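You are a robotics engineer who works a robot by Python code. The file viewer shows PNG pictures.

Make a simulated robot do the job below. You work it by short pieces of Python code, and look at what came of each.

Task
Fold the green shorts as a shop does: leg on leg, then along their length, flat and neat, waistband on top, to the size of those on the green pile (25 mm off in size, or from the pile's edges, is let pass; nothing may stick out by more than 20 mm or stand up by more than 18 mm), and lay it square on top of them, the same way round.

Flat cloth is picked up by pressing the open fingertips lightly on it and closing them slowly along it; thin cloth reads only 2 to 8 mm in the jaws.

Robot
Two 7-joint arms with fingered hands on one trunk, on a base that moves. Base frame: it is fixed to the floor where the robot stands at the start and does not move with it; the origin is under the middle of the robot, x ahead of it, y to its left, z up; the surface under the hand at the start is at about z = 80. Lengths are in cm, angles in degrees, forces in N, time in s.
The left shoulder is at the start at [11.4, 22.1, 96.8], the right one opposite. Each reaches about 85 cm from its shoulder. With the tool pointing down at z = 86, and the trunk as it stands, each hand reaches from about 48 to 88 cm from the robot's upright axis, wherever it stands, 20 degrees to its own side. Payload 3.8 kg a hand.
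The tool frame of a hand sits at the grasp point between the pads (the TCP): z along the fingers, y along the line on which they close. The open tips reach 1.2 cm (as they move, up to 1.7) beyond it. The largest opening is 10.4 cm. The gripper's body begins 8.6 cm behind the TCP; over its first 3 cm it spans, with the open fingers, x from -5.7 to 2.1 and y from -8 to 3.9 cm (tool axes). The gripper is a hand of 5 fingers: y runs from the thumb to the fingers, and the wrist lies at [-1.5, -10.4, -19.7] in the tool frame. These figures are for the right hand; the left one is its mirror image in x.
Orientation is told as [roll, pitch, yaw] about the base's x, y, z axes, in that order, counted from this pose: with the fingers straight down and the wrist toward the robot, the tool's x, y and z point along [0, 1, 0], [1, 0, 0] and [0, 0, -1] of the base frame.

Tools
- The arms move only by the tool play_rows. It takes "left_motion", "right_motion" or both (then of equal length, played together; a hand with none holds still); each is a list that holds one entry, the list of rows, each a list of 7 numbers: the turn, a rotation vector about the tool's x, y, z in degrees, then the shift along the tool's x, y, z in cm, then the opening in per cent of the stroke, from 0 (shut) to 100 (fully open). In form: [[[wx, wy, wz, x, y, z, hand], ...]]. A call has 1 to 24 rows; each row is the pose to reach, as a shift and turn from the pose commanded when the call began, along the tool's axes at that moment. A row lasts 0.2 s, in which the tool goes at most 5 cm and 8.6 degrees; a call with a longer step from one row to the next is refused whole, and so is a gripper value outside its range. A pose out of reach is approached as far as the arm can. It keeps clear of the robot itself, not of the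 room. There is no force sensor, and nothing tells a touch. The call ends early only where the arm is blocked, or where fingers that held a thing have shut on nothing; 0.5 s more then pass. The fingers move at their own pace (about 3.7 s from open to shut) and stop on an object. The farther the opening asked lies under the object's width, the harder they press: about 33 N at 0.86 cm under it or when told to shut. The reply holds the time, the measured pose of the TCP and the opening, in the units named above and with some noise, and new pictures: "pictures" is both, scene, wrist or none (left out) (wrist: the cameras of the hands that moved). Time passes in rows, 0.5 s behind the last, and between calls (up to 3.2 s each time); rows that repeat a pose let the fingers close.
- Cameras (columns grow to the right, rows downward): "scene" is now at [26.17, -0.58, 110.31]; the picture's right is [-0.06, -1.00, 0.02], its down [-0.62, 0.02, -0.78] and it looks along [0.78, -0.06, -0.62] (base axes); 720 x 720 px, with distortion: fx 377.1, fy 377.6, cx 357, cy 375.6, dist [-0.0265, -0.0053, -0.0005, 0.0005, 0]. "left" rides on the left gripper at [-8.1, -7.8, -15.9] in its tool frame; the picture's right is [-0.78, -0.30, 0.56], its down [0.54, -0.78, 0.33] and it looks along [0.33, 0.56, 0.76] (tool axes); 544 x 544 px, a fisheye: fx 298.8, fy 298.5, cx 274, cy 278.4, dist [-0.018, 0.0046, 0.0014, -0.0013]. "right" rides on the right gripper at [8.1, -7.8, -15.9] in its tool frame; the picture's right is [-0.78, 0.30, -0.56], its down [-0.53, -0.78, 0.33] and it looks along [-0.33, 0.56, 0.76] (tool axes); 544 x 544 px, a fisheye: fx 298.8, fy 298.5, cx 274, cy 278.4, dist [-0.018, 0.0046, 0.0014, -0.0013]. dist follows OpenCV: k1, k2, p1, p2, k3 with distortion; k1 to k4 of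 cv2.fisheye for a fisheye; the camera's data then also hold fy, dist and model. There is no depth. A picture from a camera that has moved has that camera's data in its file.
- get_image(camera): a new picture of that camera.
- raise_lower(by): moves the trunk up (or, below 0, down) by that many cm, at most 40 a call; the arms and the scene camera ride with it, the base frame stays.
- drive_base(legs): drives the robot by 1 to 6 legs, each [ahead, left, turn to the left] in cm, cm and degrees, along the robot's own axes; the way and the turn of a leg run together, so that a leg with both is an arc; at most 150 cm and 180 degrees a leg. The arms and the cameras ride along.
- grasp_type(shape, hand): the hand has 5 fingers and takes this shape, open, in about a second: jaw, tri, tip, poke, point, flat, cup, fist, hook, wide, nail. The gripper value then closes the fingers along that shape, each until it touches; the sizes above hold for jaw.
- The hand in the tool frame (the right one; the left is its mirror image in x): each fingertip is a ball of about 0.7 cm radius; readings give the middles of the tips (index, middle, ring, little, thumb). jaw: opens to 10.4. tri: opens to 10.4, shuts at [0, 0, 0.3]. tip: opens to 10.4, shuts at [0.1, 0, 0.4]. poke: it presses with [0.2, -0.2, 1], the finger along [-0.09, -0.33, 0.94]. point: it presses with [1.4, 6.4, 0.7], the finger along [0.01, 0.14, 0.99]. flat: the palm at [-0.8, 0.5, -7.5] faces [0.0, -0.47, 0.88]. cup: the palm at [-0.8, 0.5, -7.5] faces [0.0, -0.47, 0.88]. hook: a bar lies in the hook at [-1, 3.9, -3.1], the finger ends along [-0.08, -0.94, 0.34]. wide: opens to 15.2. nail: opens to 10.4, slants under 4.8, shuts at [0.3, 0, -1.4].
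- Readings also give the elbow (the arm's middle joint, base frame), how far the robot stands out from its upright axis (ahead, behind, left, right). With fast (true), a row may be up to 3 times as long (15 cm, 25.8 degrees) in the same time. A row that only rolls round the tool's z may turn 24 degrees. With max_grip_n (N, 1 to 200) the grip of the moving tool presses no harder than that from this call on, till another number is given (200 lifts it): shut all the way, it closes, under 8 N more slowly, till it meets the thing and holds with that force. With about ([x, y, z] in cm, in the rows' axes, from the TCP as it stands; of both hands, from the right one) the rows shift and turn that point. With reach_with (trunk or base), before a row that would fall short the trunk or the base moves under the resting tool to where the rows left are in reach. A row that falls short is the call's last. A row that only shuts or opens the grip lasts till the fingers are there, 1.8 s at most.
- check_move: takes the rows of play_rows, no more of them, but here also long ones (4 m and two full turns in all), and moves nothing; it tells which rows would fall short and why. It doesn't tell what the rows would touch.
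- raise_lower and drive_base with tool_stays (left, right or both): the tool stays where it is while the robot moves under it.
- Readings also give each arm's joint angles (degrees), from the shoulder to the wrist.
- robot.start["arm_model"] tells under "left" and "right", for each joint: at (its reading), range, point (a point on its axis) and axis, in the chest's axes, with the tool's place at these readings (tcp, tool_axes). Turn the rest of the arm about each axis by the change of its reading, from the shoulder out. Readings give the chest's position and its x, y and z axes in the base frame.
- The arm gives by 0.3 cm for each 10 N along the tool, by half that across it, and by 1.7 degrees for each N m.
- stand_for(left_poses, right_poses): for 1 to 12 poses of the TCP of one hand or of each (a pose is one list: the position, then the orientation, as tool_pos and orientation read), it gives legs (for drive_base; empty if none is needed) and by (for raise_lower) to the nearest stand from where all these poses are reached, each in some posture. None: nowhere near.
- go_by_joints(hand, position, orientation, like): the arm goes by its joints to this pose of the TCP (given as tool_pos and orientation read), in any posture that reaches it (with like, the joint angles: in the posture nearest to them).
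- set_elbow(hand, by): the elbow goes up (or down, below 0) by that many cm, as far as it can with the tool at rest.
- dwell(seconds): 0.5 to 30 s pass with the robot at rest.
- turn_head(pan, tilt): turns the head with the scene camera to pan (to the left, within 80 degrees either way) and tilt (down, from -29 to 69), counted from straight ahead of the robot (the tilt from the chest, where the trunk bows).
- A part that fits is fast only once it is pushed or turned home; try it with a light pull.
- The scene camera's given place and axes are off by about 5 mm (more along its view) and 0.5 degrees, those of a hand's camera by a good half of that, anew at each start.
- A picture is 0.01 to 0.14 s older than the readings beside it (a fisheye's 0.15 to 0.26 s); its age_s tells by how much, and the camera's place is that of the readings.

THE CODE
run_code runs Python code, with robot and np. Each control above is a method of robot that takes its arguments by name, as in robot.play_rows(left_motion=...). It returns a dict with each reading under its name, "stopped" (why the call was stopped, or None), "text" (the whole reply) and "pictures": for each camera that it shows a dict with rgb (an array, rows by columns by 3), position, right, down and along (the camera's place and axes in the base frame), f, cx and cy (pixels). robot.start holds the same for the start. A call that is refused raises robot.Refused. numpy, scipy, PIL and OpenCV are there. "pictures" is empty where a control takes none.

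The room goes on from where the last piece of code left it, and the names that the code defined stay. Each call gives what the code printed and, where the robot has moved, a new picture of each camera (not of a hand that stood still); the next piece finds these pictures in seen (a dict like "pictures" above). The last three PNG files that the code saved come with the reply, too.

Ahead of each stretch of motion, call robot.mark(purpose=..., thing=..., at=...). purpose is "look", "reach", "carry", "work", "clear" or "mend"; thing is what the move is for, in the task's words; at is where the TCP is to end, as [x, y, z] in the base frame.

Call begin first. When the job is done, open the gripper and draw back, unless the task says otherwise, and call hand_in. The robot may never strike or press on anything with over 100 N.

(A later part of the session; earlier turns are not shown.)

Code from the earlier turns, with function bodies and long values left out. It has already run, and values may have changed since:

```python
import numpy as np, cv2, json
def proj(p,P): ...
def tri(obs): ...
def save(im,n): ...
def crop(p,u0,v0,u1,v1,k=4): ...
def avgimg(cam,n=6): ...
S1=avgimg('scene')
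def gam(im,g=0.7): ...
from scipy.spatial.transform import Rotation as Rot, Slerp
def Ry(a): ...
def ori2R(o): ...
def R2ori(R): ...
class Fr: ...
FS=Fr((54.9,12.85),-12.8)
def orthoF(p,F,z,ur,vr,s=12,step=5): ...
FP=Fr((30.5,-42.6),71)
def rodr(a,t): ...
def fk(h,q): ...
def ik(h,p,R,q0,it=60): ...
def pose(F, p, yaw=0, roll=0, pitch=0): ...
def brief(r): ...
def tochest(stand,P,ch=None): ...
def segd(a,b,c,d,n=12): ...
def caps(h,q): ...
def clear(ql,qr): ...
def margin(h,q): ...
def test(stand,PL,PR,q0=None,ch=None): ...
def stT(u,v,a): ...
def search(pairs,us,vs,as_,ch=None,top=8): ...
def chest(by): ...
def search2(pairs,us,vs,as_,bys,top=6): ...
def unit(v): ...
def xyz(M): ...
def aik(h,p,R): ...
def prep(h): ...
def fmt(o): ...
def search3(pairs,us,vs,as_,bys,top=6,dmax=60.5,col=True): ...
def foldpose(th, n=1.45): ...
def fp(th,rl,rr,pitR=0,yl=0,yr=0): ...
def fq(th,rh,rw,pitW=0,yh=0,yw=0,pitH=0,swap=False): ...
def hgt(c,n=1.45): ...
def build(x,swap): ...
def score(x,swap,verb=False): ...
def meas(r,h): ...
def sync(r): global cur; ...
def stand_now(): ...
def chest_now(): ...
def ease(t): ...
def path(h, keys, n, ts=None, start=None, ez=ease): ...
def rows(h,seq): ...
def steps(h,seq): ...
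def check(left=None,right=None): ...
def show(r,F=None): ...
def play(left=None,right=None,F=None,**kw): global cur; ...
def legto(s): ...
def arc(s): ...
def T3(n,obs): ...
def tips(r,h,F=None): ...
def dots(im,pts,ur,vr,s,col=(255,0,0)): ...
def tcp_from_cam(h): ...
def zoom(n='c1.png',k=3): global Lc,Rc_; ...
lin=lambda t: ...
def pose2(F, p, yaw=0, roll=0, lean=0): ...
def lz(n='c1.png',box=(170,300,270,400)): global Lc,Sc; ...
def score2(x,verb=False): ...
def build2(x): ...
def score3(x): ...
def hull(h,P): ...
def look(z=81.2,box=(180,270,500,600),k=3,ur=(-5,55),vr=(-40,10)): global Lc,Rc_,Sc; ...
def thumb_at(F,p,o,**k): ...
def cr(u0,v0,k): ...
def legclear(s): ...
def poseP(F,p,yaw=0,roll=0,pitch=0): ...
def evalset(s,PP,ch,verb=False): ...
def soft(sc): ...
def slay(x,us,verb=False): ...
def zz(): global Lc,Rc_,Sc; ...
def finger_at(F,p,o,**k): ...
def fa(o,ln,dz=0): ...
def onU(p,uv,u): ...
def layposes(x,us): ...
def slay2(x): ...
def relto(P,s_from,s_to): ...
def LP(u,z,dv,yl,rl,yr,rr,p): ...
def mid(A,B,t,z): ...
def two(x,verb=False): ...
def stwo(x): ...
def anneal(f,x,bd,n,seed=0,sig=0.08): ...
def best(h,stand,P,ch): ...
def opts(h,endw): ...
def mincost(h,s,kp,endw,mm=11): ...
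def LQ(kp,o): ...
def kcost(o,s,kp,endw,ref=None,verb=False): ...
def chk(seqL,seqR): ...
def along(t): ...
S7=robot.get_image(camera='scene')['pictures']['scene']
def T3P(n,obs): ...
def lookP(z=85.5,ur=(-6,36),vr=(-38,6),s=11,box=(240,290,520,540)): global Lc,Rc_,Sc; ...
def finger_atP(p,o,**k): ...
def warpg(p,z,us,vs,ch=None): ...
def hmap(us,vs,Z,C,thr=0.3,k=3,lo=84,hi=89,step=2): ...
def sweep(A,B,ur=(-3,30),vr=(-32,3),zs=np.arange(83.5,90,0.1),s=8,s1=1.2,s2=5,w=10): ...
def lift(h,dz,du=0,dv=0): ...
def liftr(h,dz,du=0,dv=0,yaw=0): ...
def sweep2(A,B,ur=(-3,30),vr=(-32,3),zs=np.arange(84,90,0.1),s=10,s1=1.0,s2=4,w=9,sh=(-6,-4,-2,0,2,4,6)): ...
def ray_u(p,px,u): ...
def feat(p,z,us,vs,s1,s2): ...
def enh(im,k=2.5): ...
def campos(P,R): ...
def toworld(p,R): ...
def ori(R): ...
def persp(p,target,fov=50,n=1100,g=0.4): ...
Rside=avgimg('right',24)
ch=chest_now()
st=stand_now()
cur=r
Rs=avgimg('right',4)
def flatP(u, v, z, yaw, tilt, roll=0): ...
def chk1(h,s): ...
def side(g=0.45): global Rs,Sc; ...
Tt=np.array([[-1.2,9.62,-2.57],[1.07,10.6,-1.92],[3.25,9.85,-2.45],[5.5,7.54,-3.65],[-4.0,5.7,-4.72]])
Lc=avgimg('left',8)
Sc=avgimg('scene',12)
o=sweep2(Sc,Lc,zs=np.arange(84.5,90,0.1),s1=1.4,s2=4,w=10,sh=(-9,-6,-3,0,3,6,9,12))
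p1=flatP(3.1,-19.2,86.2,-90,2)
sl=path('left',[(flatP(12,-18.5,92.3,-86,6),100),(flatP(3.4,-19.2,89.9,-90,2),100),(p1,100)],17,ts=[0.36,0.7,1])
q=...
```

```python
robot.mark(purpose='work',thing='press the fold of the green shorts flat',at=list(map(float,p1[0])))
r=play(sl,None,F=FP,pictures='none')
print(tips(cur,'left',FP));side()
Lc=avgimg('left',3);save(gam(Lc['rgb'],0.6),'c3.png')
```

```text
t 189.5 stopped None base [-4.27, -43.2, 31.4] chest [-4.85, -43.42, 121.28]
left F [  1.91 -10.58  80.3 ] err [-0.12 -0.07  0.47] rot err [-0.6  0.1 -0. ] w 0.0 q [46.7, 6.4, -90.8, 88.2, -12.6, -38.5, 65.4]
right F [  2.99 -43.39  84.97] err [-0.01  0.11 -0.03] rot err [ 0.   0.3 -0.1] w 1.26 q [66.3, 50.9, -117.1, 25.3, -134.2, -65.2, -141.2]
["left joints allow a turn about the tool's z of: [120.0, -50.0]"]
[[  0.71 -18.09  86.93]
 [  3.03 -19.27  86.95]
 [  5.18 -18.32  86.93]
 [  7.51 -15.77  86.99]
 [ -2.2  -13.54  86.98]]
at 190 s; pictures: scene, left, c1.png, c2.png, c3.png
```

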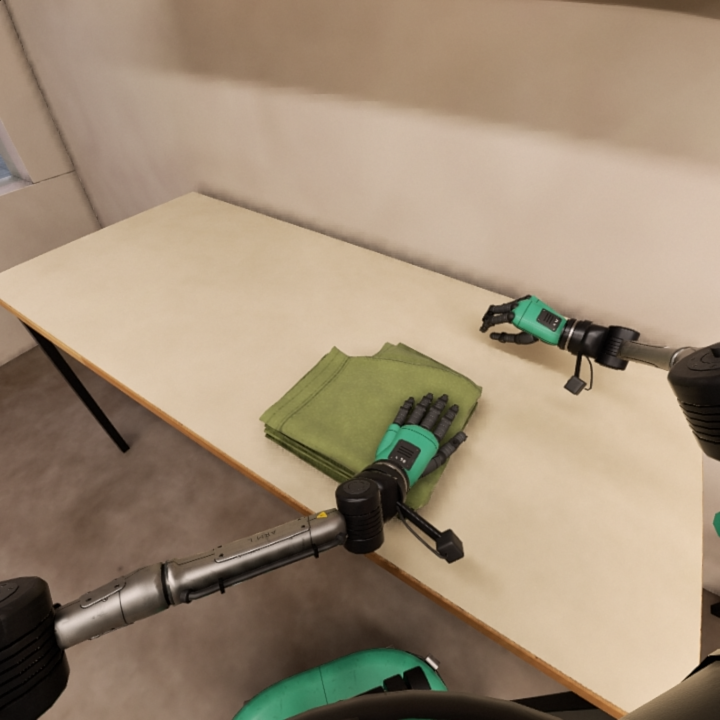

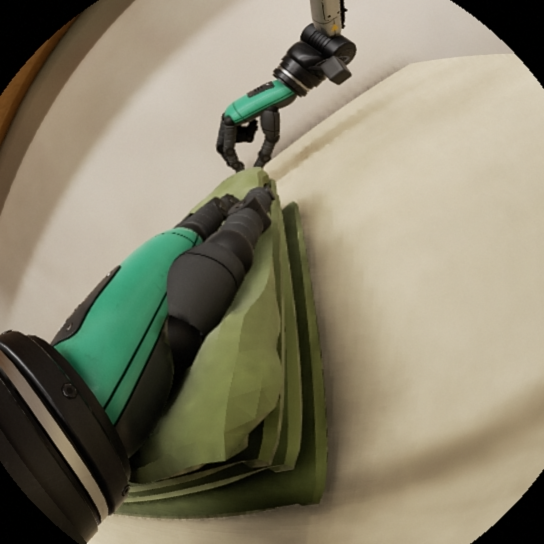

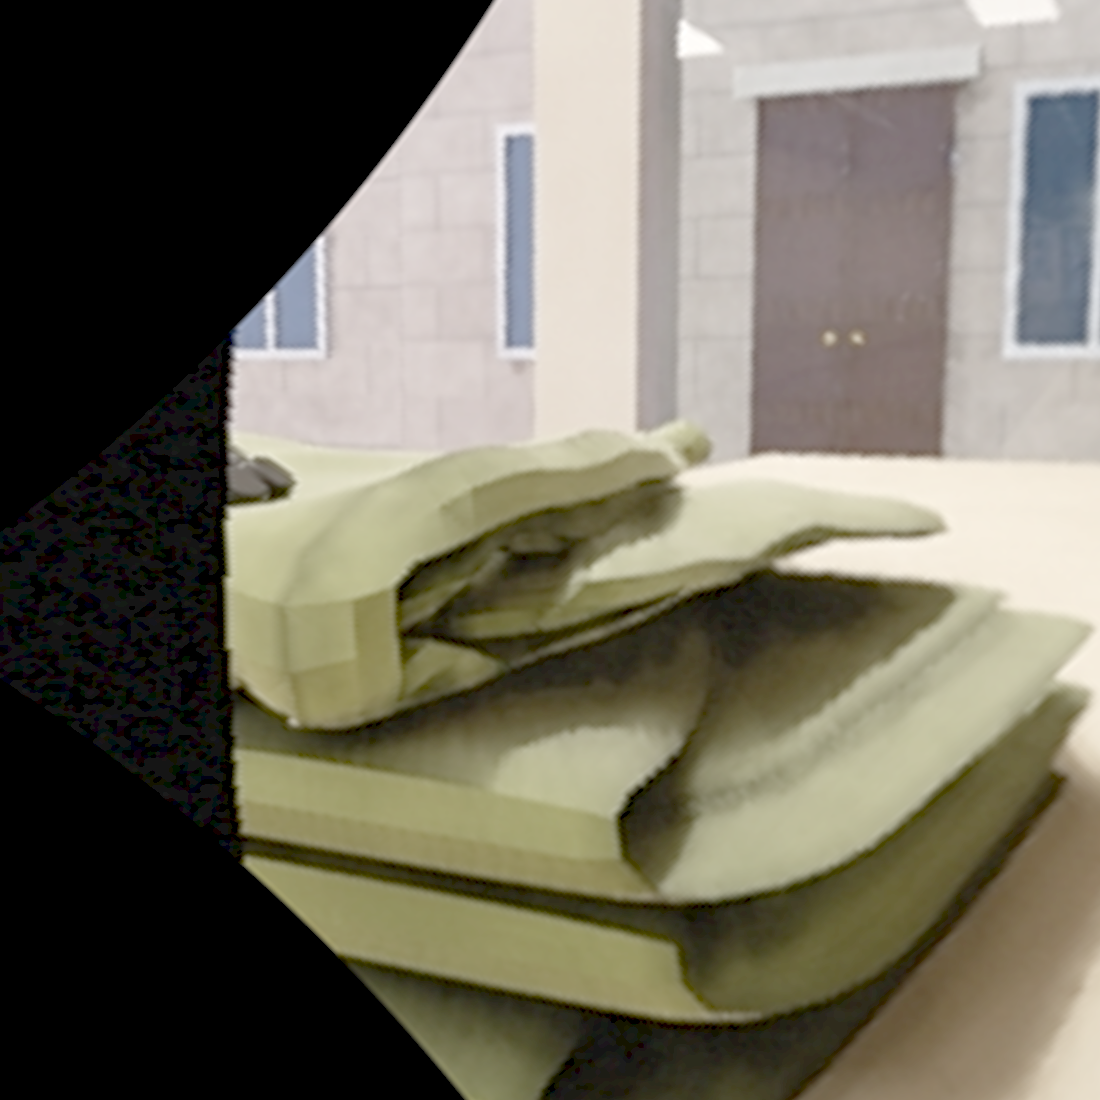

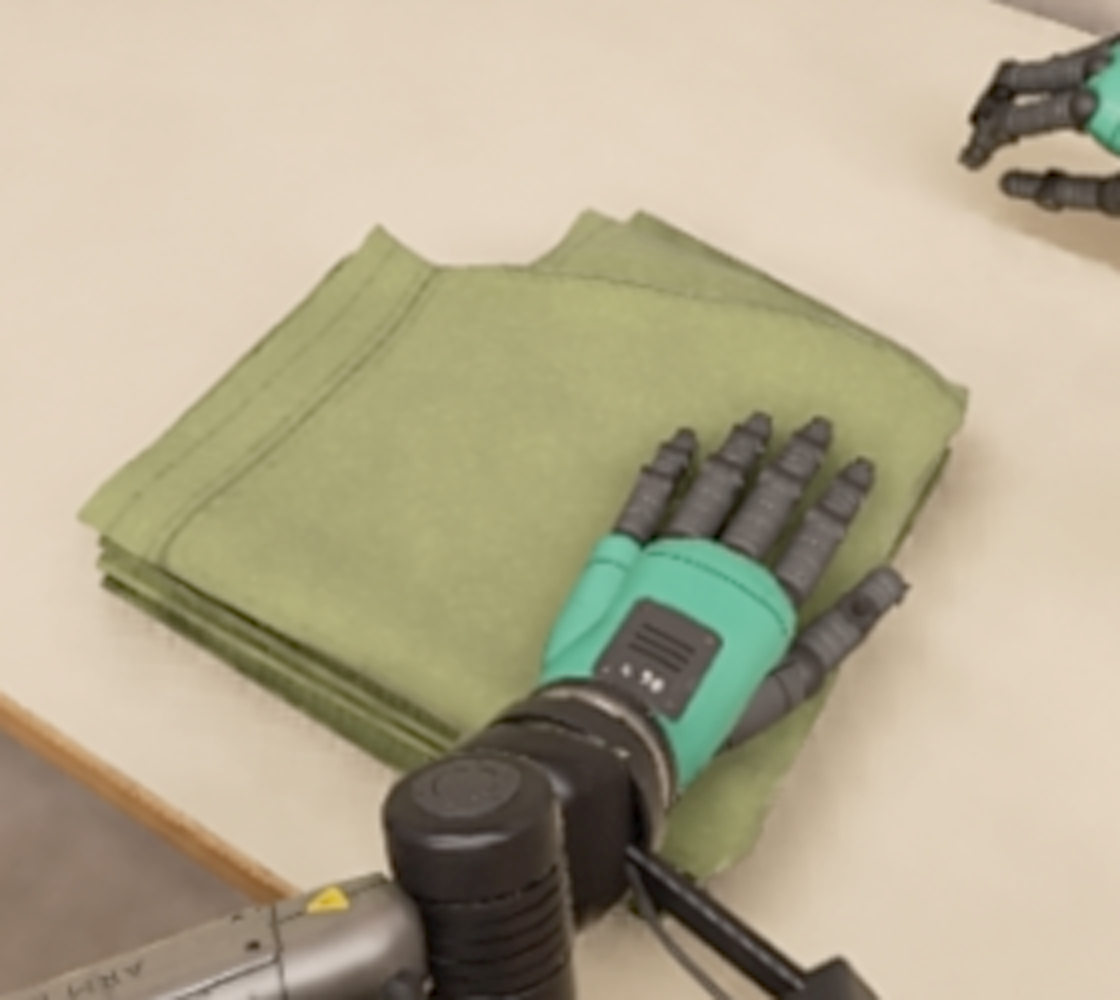

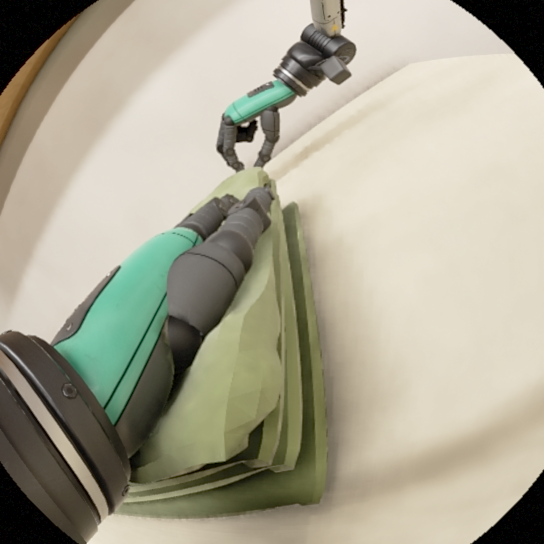

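```python
p2=flatP(3.1,-19.2,84.9,-90,4)
sl=path('left',[(p2,100)],3,ez=lin);sl+=sl[-1:]*6
sl+=path('left',[(flatP(3.1,-19.2,89.5,-90,3),100),(flatP(4.5,-17.5,93.5,-89,6),100)],8,ts=[0.6,1],start=(p2,100))
print(chk1('left',sl),steps('left',sl),len(sl))
if all('short' not in l for l in chk1('left',sl)):
    r=play(sl,None,F=FP,pictures='none')
    print(tips(cur,'left',FP));side()
    Lc=avgimg('left',6);print(FP.l(np.array(Lc['position'])));save(persp(Lc,[3,-11,86],70,g=0.55),'c3.png')
```

```text
['every row is in reach'] (np.float64(1.7), 1.2) 17
t 193.4 stopped None base [-4.27, -43.2, 31.4] chest [-4.77, -43.43, 121.29]
left F [ 3.25 -8.34 87.8 ] err [-0.02  0.08  0.05] rot err [ 0.1 -0.2  0.1] w 9.58 q [56.6, 11.0, -89.7, 103.5, 4.8, -52.0, 58.8]
right F [  3.01 -43.44  84.93] err [ 0.01  0.06 -0.07] rot err [ 0.   0.3 -0.1] w 1.26 q [66.2, 50.8, -117.1, 25.1, -134.1, -65.3, -141.1]
["left joints allow a turn about the tool's z of: [100.0, -70.0]"]
[[  2.17 -16.32  93.67]
 [  4.5  -17.42  93.57]
 [  6.61 -16.36  93.65]
 [  8.89 -13.99  94.02]
 [ -0.68 -11.83  94.25]]
[-5.06246865  4.75064323 99.64      ]
at 193 s; pictures: scene, left, c1.png, c2.png, c3.png
```

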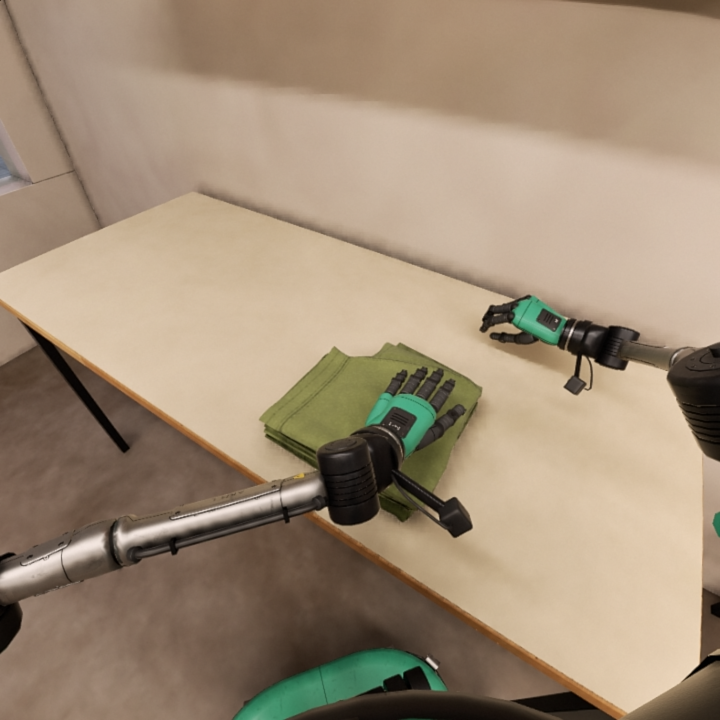

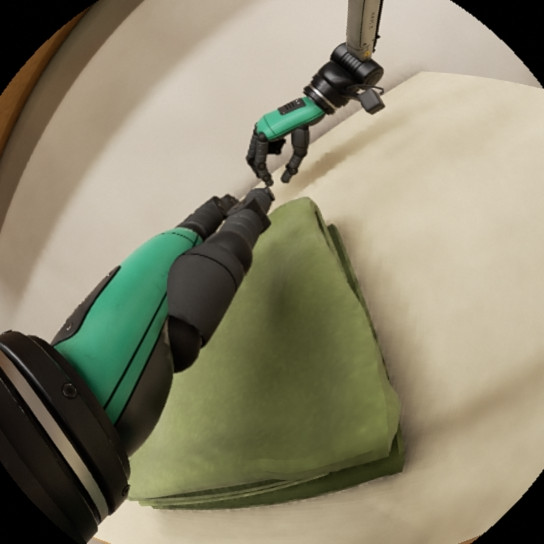

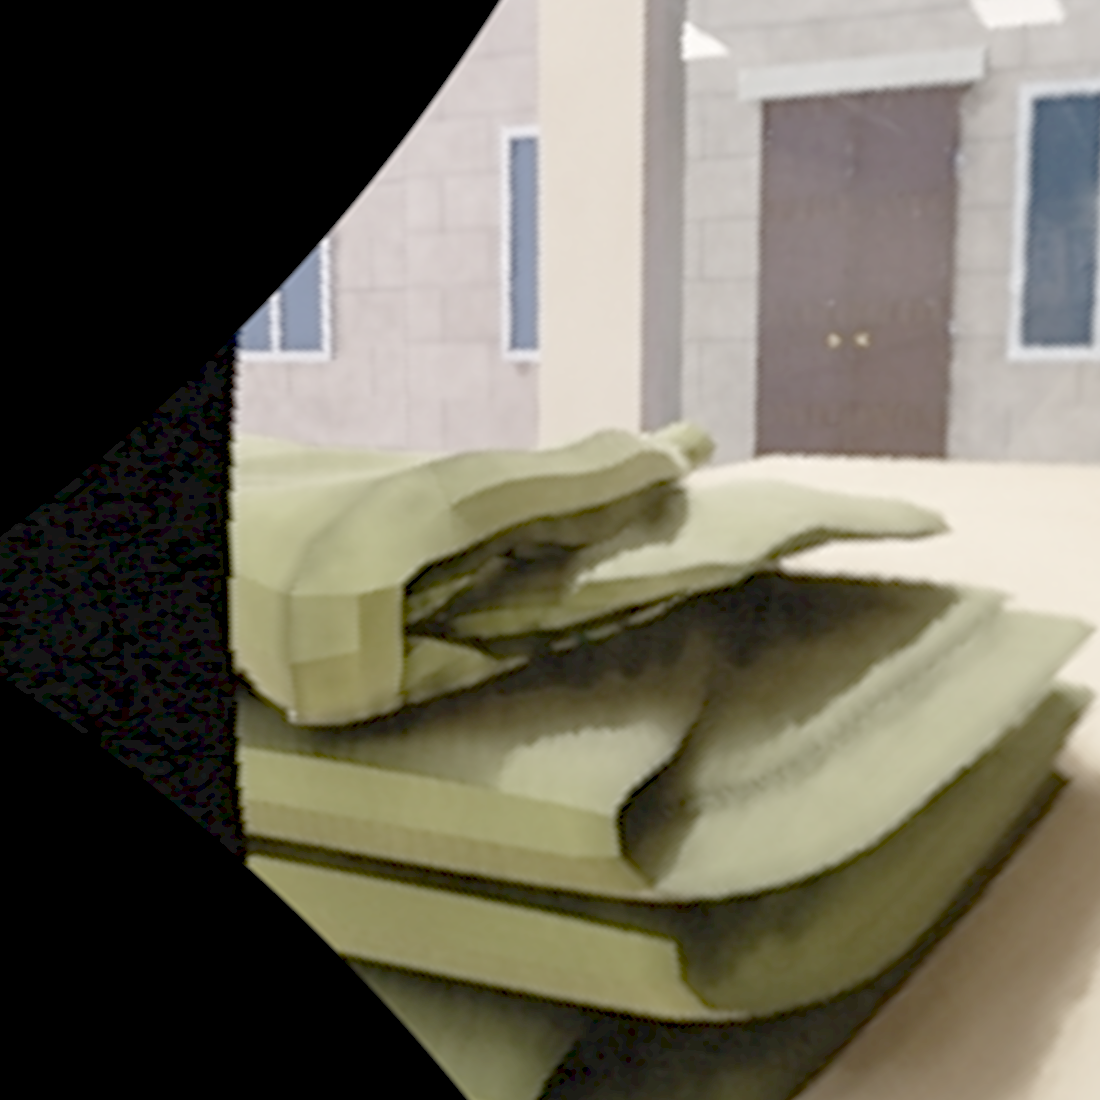

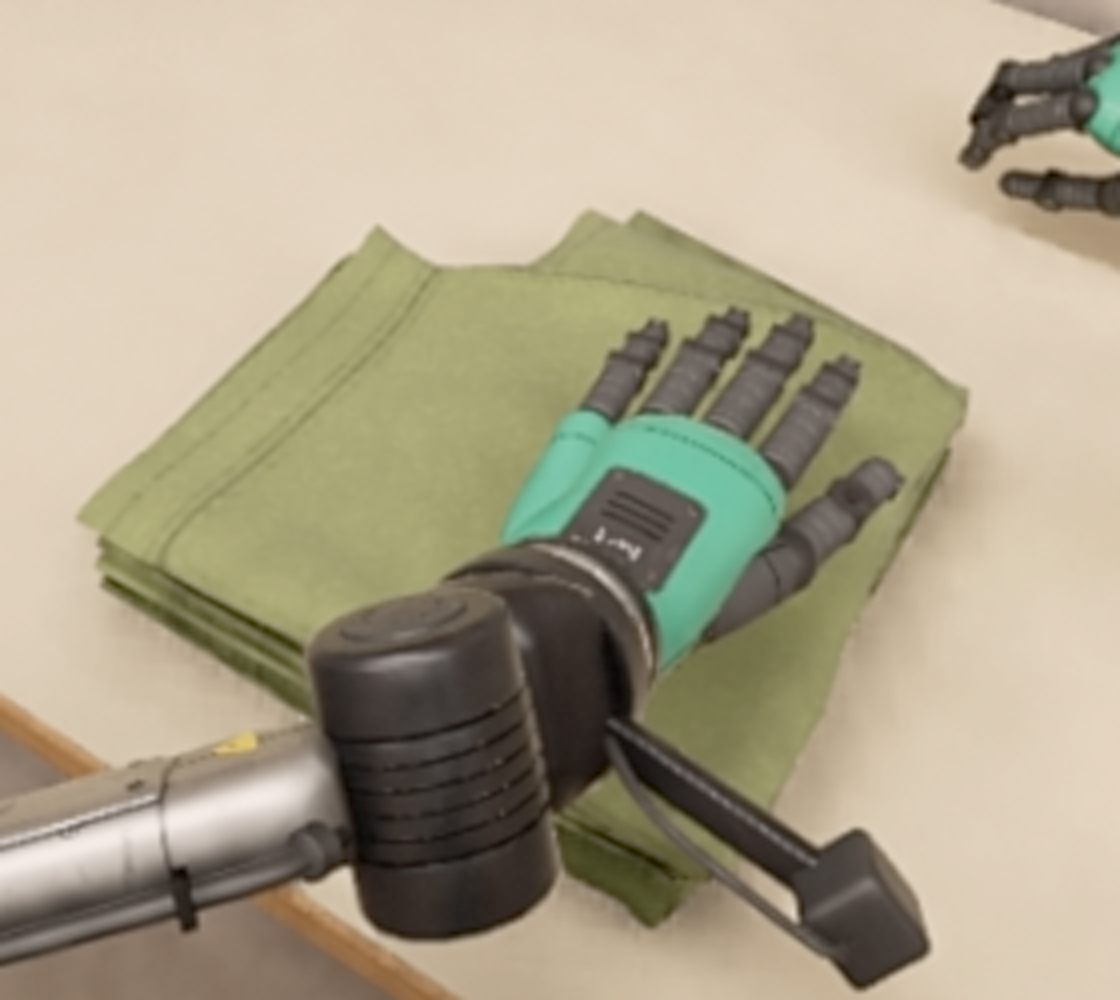

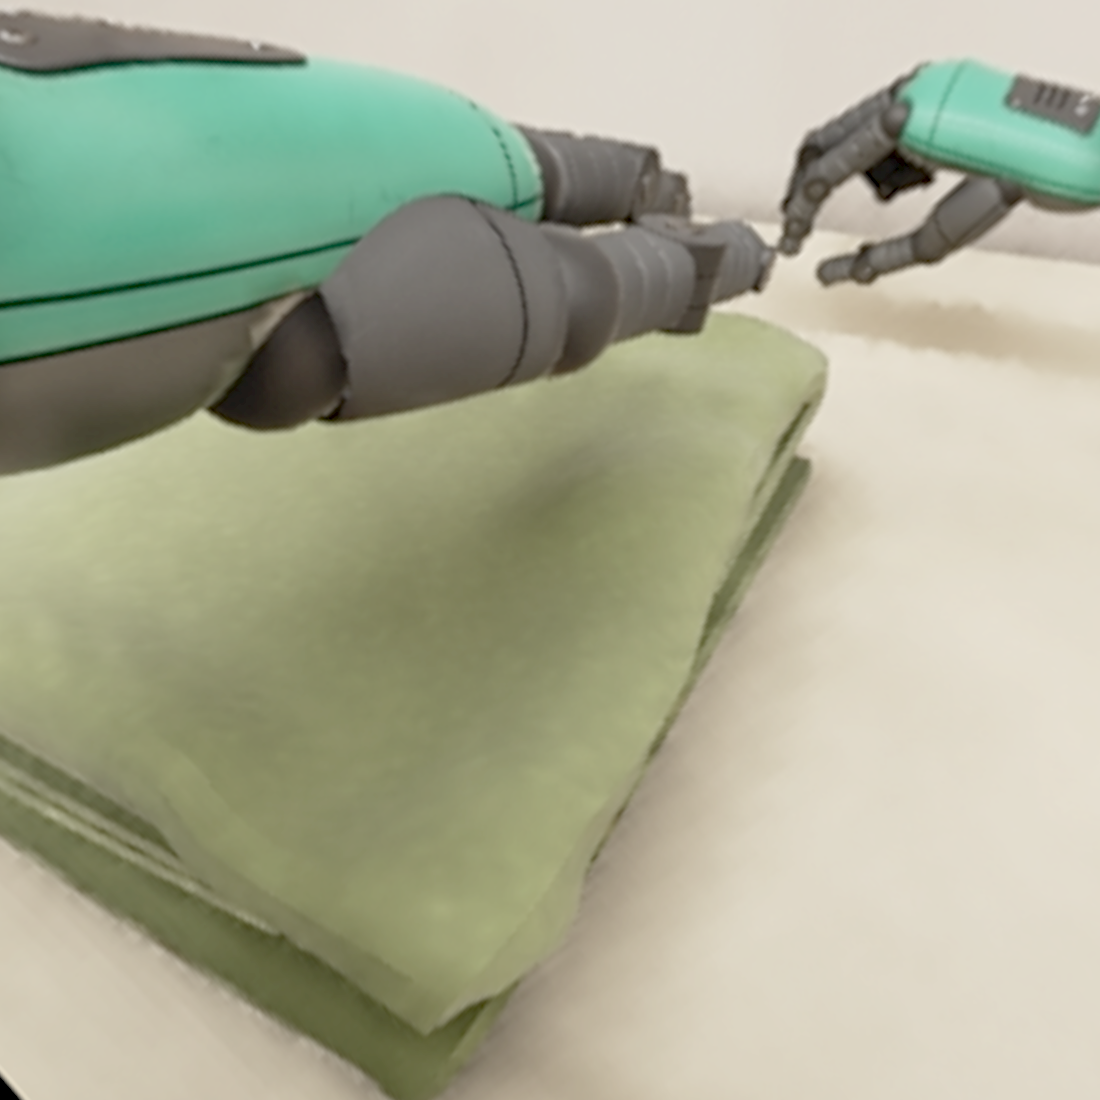

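```python
sl=path('left',[(flatP(17,-13.5,99.5,-80,9),100),(flatP(36,-6,103,-66,12),100)],16,ts=[0.45,1])
for fin in ([-4,-38,100,12,0,-22],[-6,-39,100,8,-5,-25],[-6,-40,99,5,-8,-30],[-6,-41,98,8,-12,-35]):
    sr=path('right',[(poseP(FP,[0.5,-42.5,91.5],8,-11,-37),55),(poseP(FP,fin[:3],*fin[3:]),100)],16,ts=[0.45,1])
    print(fin,chk(sl,sr),steps('left',sl),steps('right',sr))
```

```text
[-4, -38, 100, 12, 0, -22] ['right hand would fall short: row 12, 13, 14, 15, 16 (row 12: joint 3, 5 at its end (1 is at the shoulder); short by 1.2 cm and 2.0 degrees; another posture of the arm reaches the last pose; with reach_with the robot looks for a place from which the rows are in reach)'] (np.float64(2.6), 2.0) (np.float64(1.5), 2.6)
[-6, -39, 100, 8, -5, -25] ['right hand would fall short: row 12, 13, 14, 15, 16 (row 12: joint 3, 5 at its end (1 is at the shoulder); short by 1.2 cm and 1.0 degrees; another posture of the arm reaches the last pose; with reach_with the robot looks for a place from which the rows are in reach)'] (np.float64(2.6), 2.0) (np.float64(1.5), 1.8)
[-6, -40, 99, 5, -8, -30] ['right hand would fall short: row 13, 14, 15, 16 (row 13: joint 3, 5 at its end (1 is at the shoulder); short by 1.3 cm and 1.0 degrees; another posture of the arm reaches the last pose; with reach_with the robot looks for a place from which the rows are in reach)'] (np.float64(2.6), 2.0) (np.float64(1.4), 1.2)
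[-6, -41, 98, 8, -12, -35] ['right hand would fall short: row 14, 15, 16 (row 14: joint 3, 5 at its end (1 is at the shoulder); short by 0.4 cm and 0.0 degrees; another posture of the arm reaches the last pose; with reach_with the robot looks for a place from which the rows are in reach)'] (np.float64(2.6), 2.0) (np.float64(1.3), 1.2)
at 193 s; pictures: scene
```

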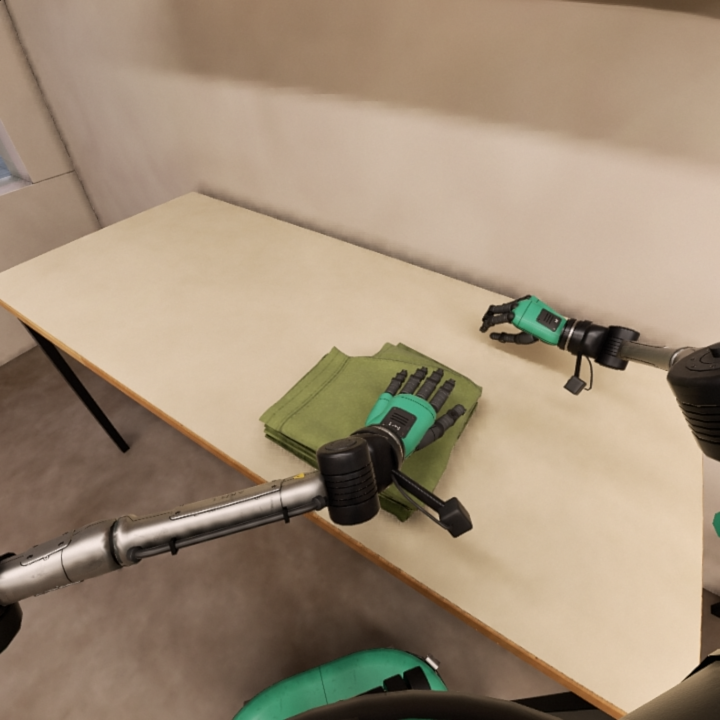

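```python
for fin in ([-2,-42,100,8,-10,-45],[-3,-43,99,8,-12,-43],[0,-43,100,8,-8,-45],[-5,-44,100,5,-10,-50]):
    sr=path('right',[(poseP(FP,[fin[0]*0.35+1.95,-43.2,92],8,-13,-43),55),(poseP(FP,fin[:3],*fin[3:]),100)],16,ts=[0.45,1])
    print(fin,chk(sl,sr),steps('right',sr))
```

```text
[-2, -42, 100, 8, -10, -45] ['every row is in reach'] (np.float64(1.3), 0.5)
[-3, -43, 99, 8, -12, -43] ['every row is in reach'] (np.float64(1.2), 0.3)
[0, -43, 100, 8, -8, -45] ['every row is in reach'] (np.float64(1.3), 0.7)
[-5, -44, 100, 5, -10, -50] ['every row is in reach'] (np.float64(1.4), 1.3)
at 193 s; pictures: scene
```

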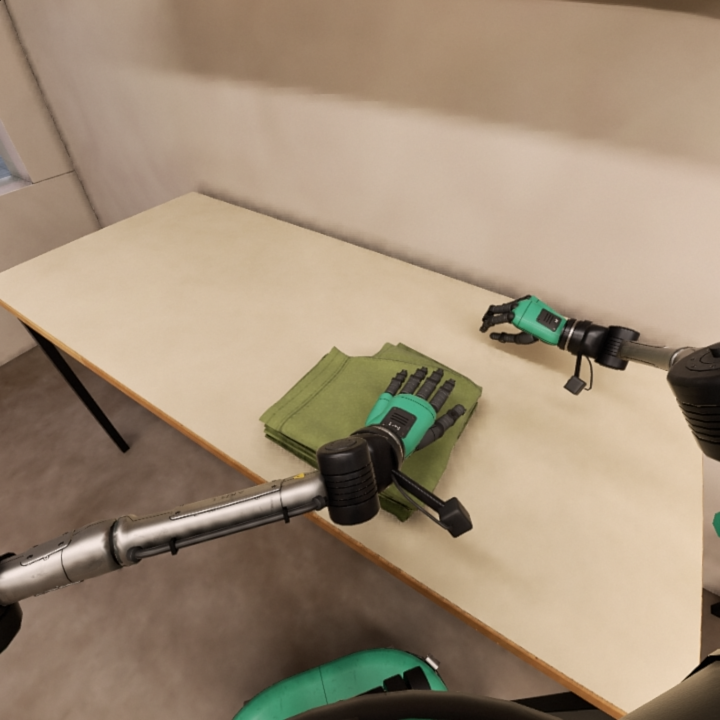

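```python
fin=[-2,-42,100,8,-10,-45]
sr=path('right',[(poseP(FP,[1.25,-43.0,92],8,-13,-43),55),(poseP(FP,fin[:3],*fin[3:]),100)],16,ts=[0.45,1])
print(chk(sl,sr))
robot.mark(purpose='clear',thing='green shorts',at=list(map(float,sl[-1][0])))
r=play(sl,sr,F=FP,pictures='none')
Sc=avgimg('scene',10);Lc=avgimg('left',6);Rc_=avgimg('right',6)
def outline(im,s,ur,vr):
    pts=np.array([[-0.3,0],[26.6,0],[26.4,-19.3],[22.3,-19.3],[19.3,-21.3],[19.3,-28.7],[17.9,-30.1],[3,-28.4],[-0.4,-27.6],[-0.3,0]])
    px=np.c_[(vr[1]-pts[:,1])*s,(ur[1]-pts[:,0])*s].round().astype(np.int32);im=im.copy();cv2.polylines(im,[px],False,(255,0,0),1);return im
ur,vr=(-5,32),(-35,5)
save(np.hstack([outline(orthoF(S7,FP,84.6,ur,vr,s=16),16,ur,vr),outline(orthoF(Sc,FP,86.0,ur,vr,s=16),16,ur,vr)]),'c1.png')
save(gam(crop(Sc,240,310,520,540,4),0.65),'c2.png')
save(np.hstack([persp(Rc_,[11,-16,85],60,n=700,g=0.6),persp(Lc,[12,-14,85],75,n=700,g=0.6)]),'c3.png')
```

```text
['every row is in reach']
t 197.1 stopped None base [-4.27, -43.2, 31.4] chest [-4.78, -43.42, 121.23]
left F [31.01  2.42 98.33] err [-0.08  0.03  0.1 ] rot err [-0.1  0.  -0.2] w 9.58 q [68.7, 46.4, -73.1, 116.9, 35.0, -56.9, 50.4]
right F [ -1.9  -41.96 100.02] err [0.1  0.04 0.02] rot err [-0.1  0.1 -0.1] w 10.18 q [97.2, 78.8, -121.2, 60.2, -158.9, -57.9, -126.4]
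["left joints allow a turn about the tool's z of: [200.0, -130.0]", "right joints allow a turn about the tool's z of: [50.0, -50.0]"]
at 197 s; pictures: scene, right, left, c1.png, c2.png, c3.png
```

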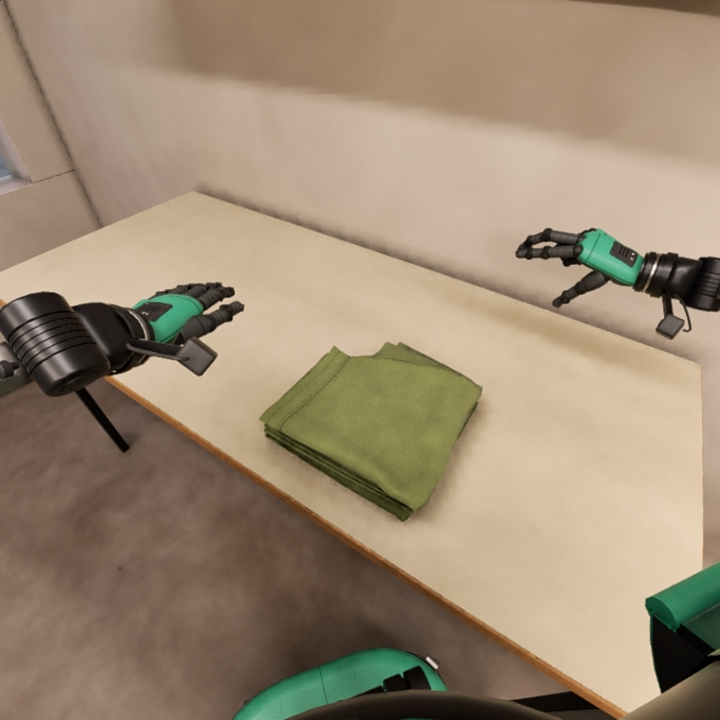

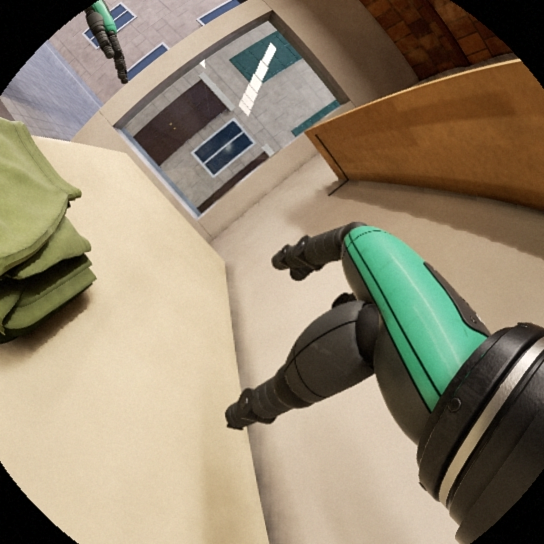

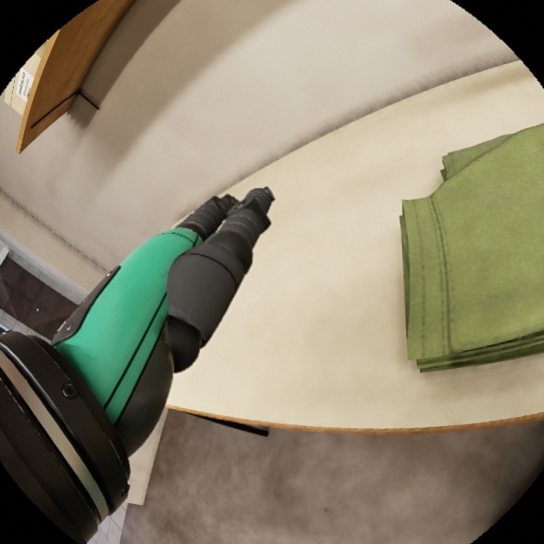

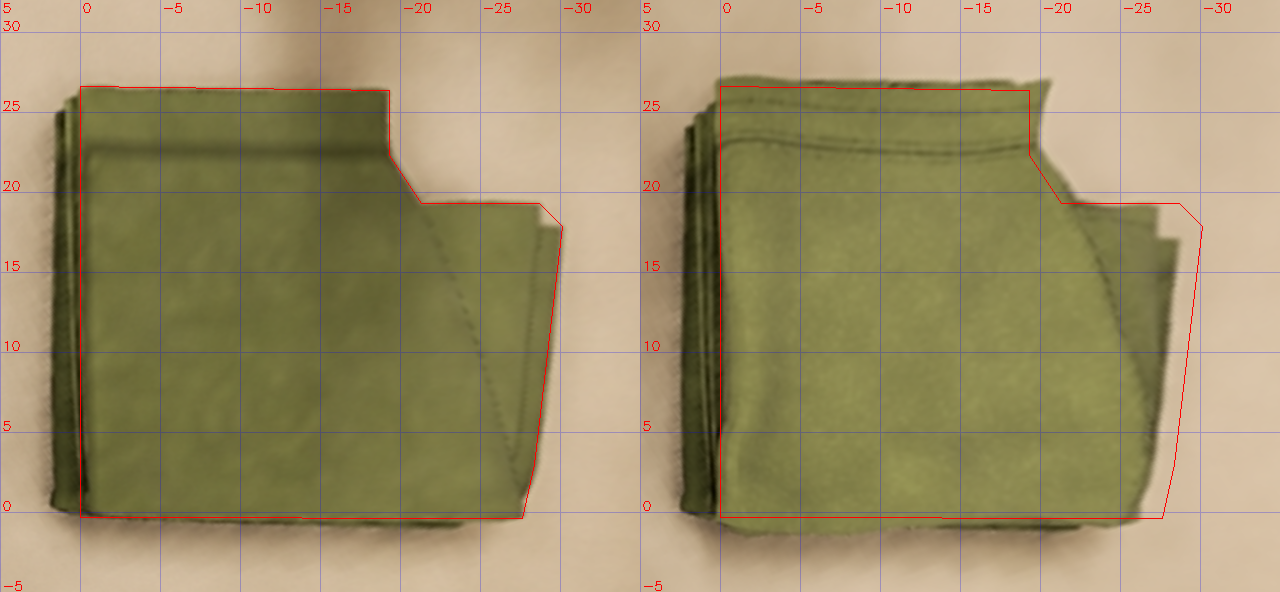

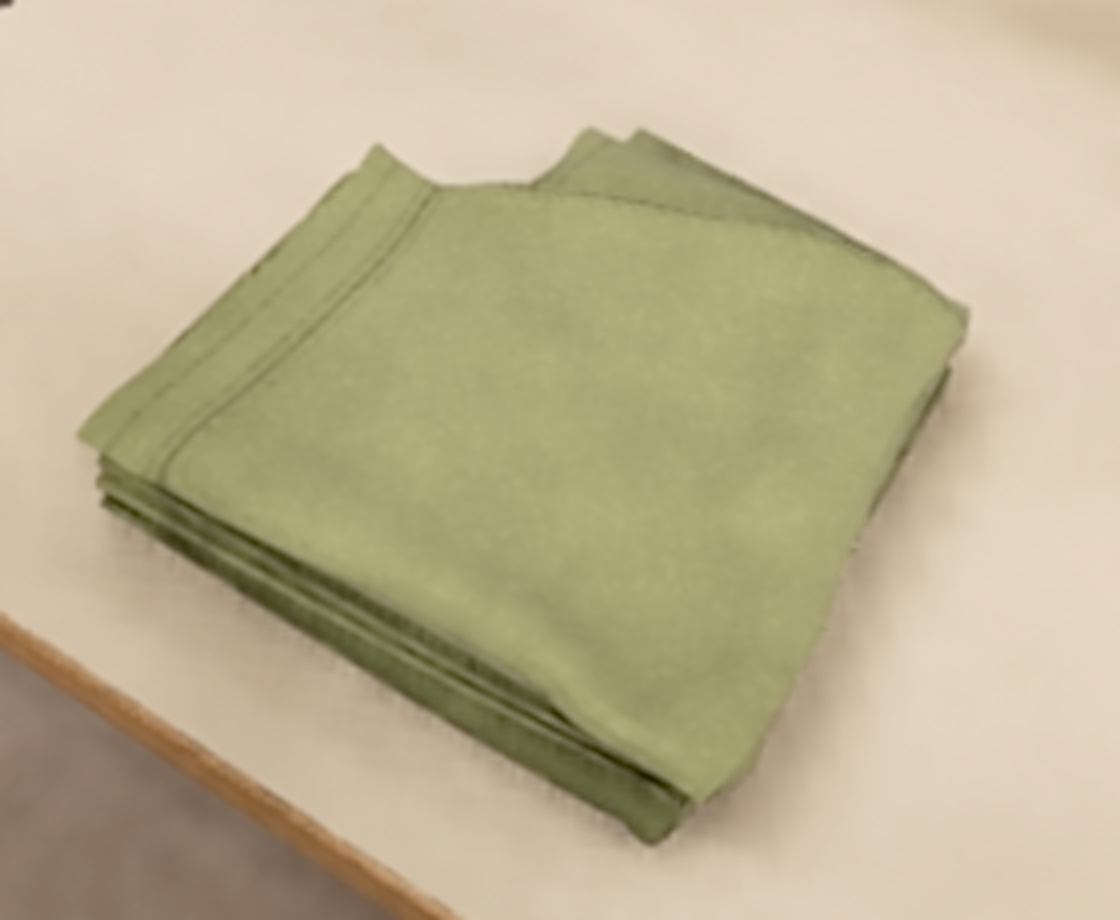

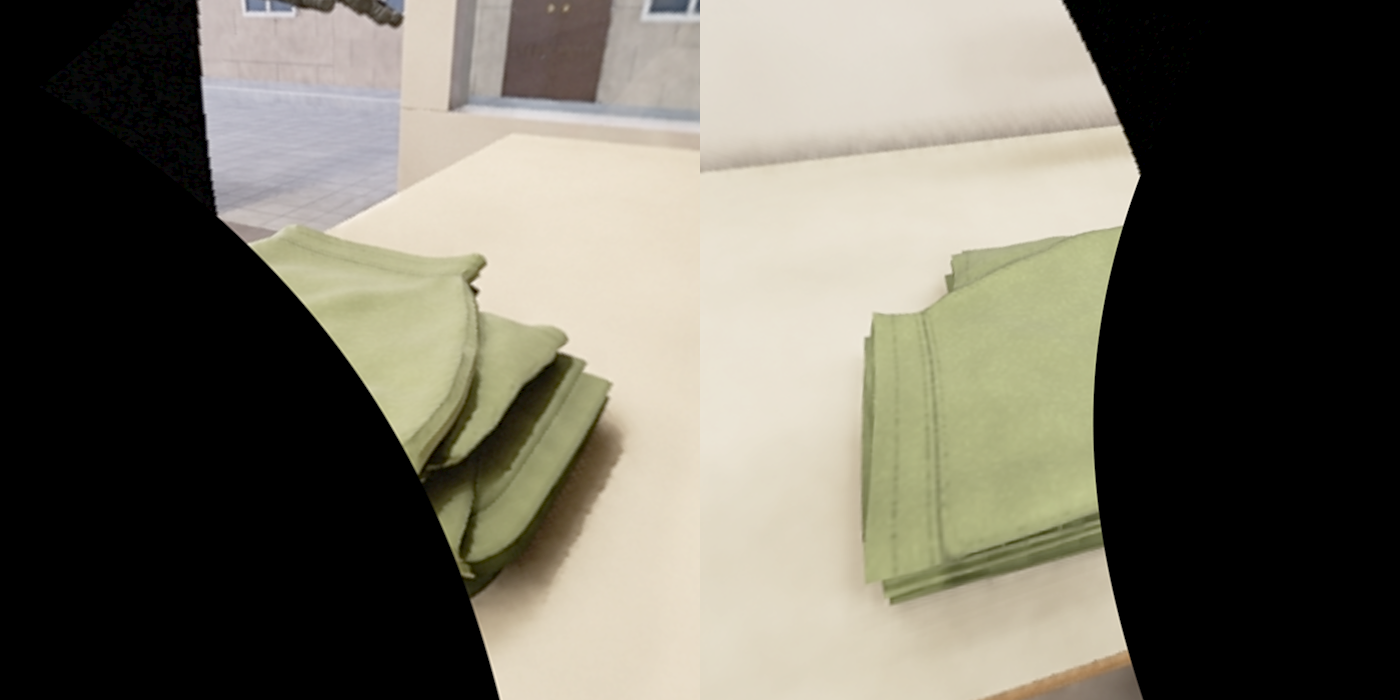

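```python
save(gam(crop(Rc_,40,220,120,310,12),0.55),'c1.png')
save(gam(crop(Lc,420,130,500,200,13),0.6),'c2.png')
save(gam(crop(Rs,110,100,180,210,10),0.5),'c3.png')
for p in (Rc_,Lc,Rs,Sc): print(FP.l(np.array(p['position'])).round(1))
```

```text
[-18.4 -32.4 103.9]
[ 18.9  10.1 111.5]
[-12.7 -32.6  88.8]
[ -4.5  23.2 134.2]
at 197 s; pictures: c1.png, c2.png, c3.png
```

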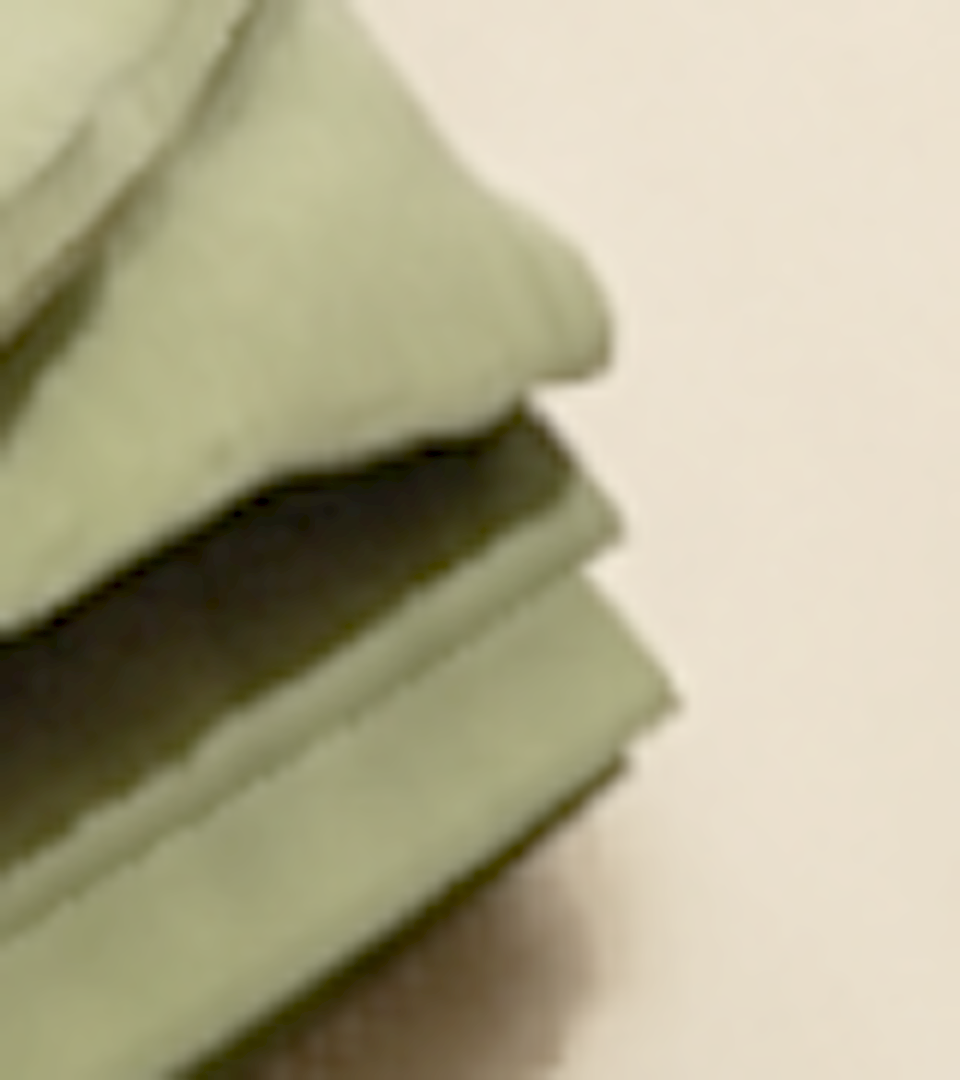

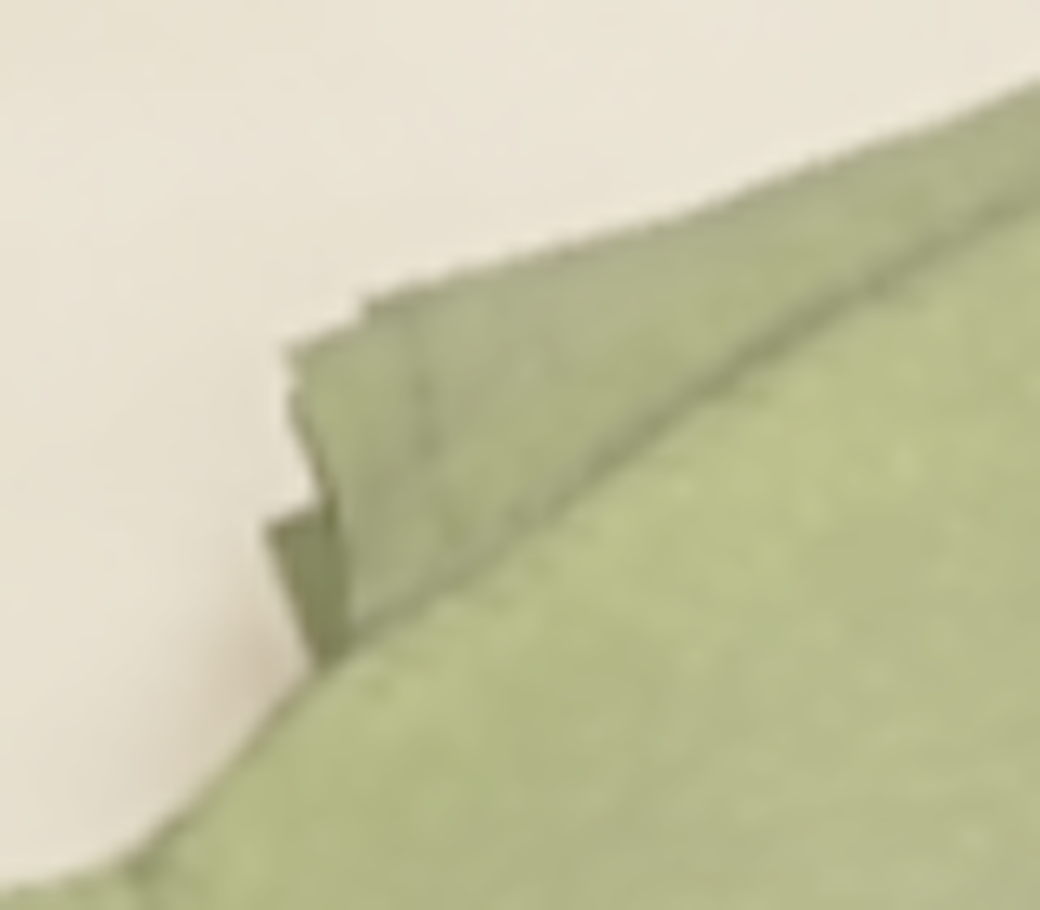

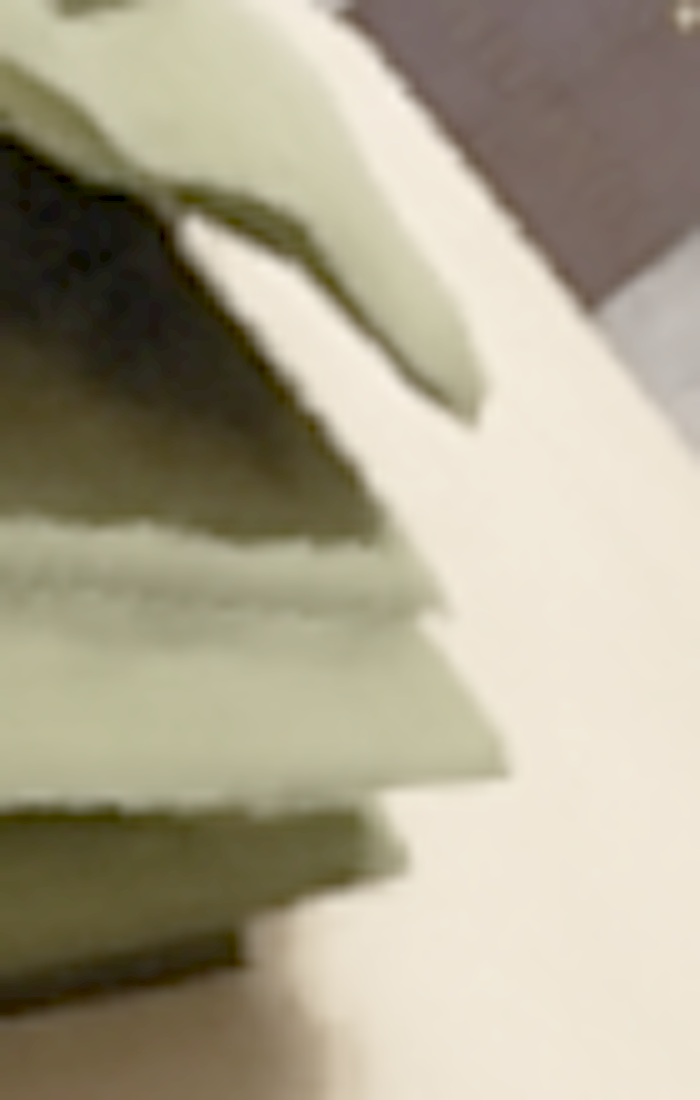

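```python
from scipy.optimize import least_squares
a=cr(40,220,12);b=cr(420,130,13);c=cr(110,100,10);d=cr(240,310,4);e=cr(310,325,7);f=cr(0,80,5)
cams={'R':Rc_,'L':Lc,'Rs':Rs,'S':Sc,'S7':S7,'Rd':Rside}
OBS={'ours':{'R':a(608,372),'L':b(285,348),'Rs':c(475,425),'S':d(590,127)},
 'A':{'R':a(683,703),'L':b(362,300),'Rs':c(512,775),'S':d(641,129),'S7':e(627,121),'Rd':f(643,670)},
 'B':{'R':a(625,535),'L':b(263,525),'Rs':c(450,612),'S7':e(558,130),'Rd':f(590,592)},
 'D':{'R':a(632,765),'Rs':c(410,872),'Rd':f(630,718)}}
for n,o_ in OBS.items(): T3P(n,[(cams[k],px) for k,px in o_.items()])
def adj(p,x):
    Q=Rot.from_rotvec(np.radians(x[3:])).as_matrix();q=dict(p);q['position']=np.array(p['position'])+x[:3]
    for k in('right','down','along'): q[k]=Q@np.array(p[k])
    return q
def bundle(cams,OBS):
    K=list(cams);N=list(OBS);X0=np.array([tri([(cams[k],px) for k,px in OBS[n].items()])[0] for n in N])
    def F(x):
        C={k:adj(cams[k],x[6*i:6*i+6]) for i,k in enumerate(K)};X=x[6*len(K):].reshape(-1,3);r=[x[:6*len(K)]/0.45]
        for j,n in enumerate(N):
            for k,px in OBS[n].items(): r.append((np.array(proj(C[k],X[j:j+1])).ravel()-px)/0.5)
        return np.concatenate(r)
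    s=least_squares(F,np.r_[np.zeros(6*len(K)),X0.ravel()]);X=s.x[6*len(K):].reshape(-1,3)
    for n,x in zip(N,X): print(n,FP.l(x).round(2))
    print('cost',s.cost)
bundle(cams,OBS)
save(gam(crop(Lc,390,320,470,390,12),0.6),'c1.png');save(gam(crop(Sc,250,400,300,450,16),0.6),'c2.png')
save(orthoF(S1,FS,80.3,(-5,55),(-38,38),s=13),'c3.png')
```

```text
ours [ 18.54 -28.02  85.41] [0.14, 0.73, 0.3, 0.79]
A [ 17.49 -31.08  83.67] [0.12, 0.9, 0.39, 0.46, 0.63, 0.33]
B [ 19.22 -29.14  83.52] [0.17, 0.69, 0.28, 0.55, 0.3]
D [ 18.56 -31.09  81.76] [0.12, 0.25, 0.3]
ours [ 18.76 -27.8   85.34]
A [ 17.69 -30.97  83.54]
B [ 19.7  -28.95  83.43]
D [ 19.01 -30.95  81.69]
cost 83.69885474149397
at 197 s; pictures: c1.png, c2.png, c3.png
```

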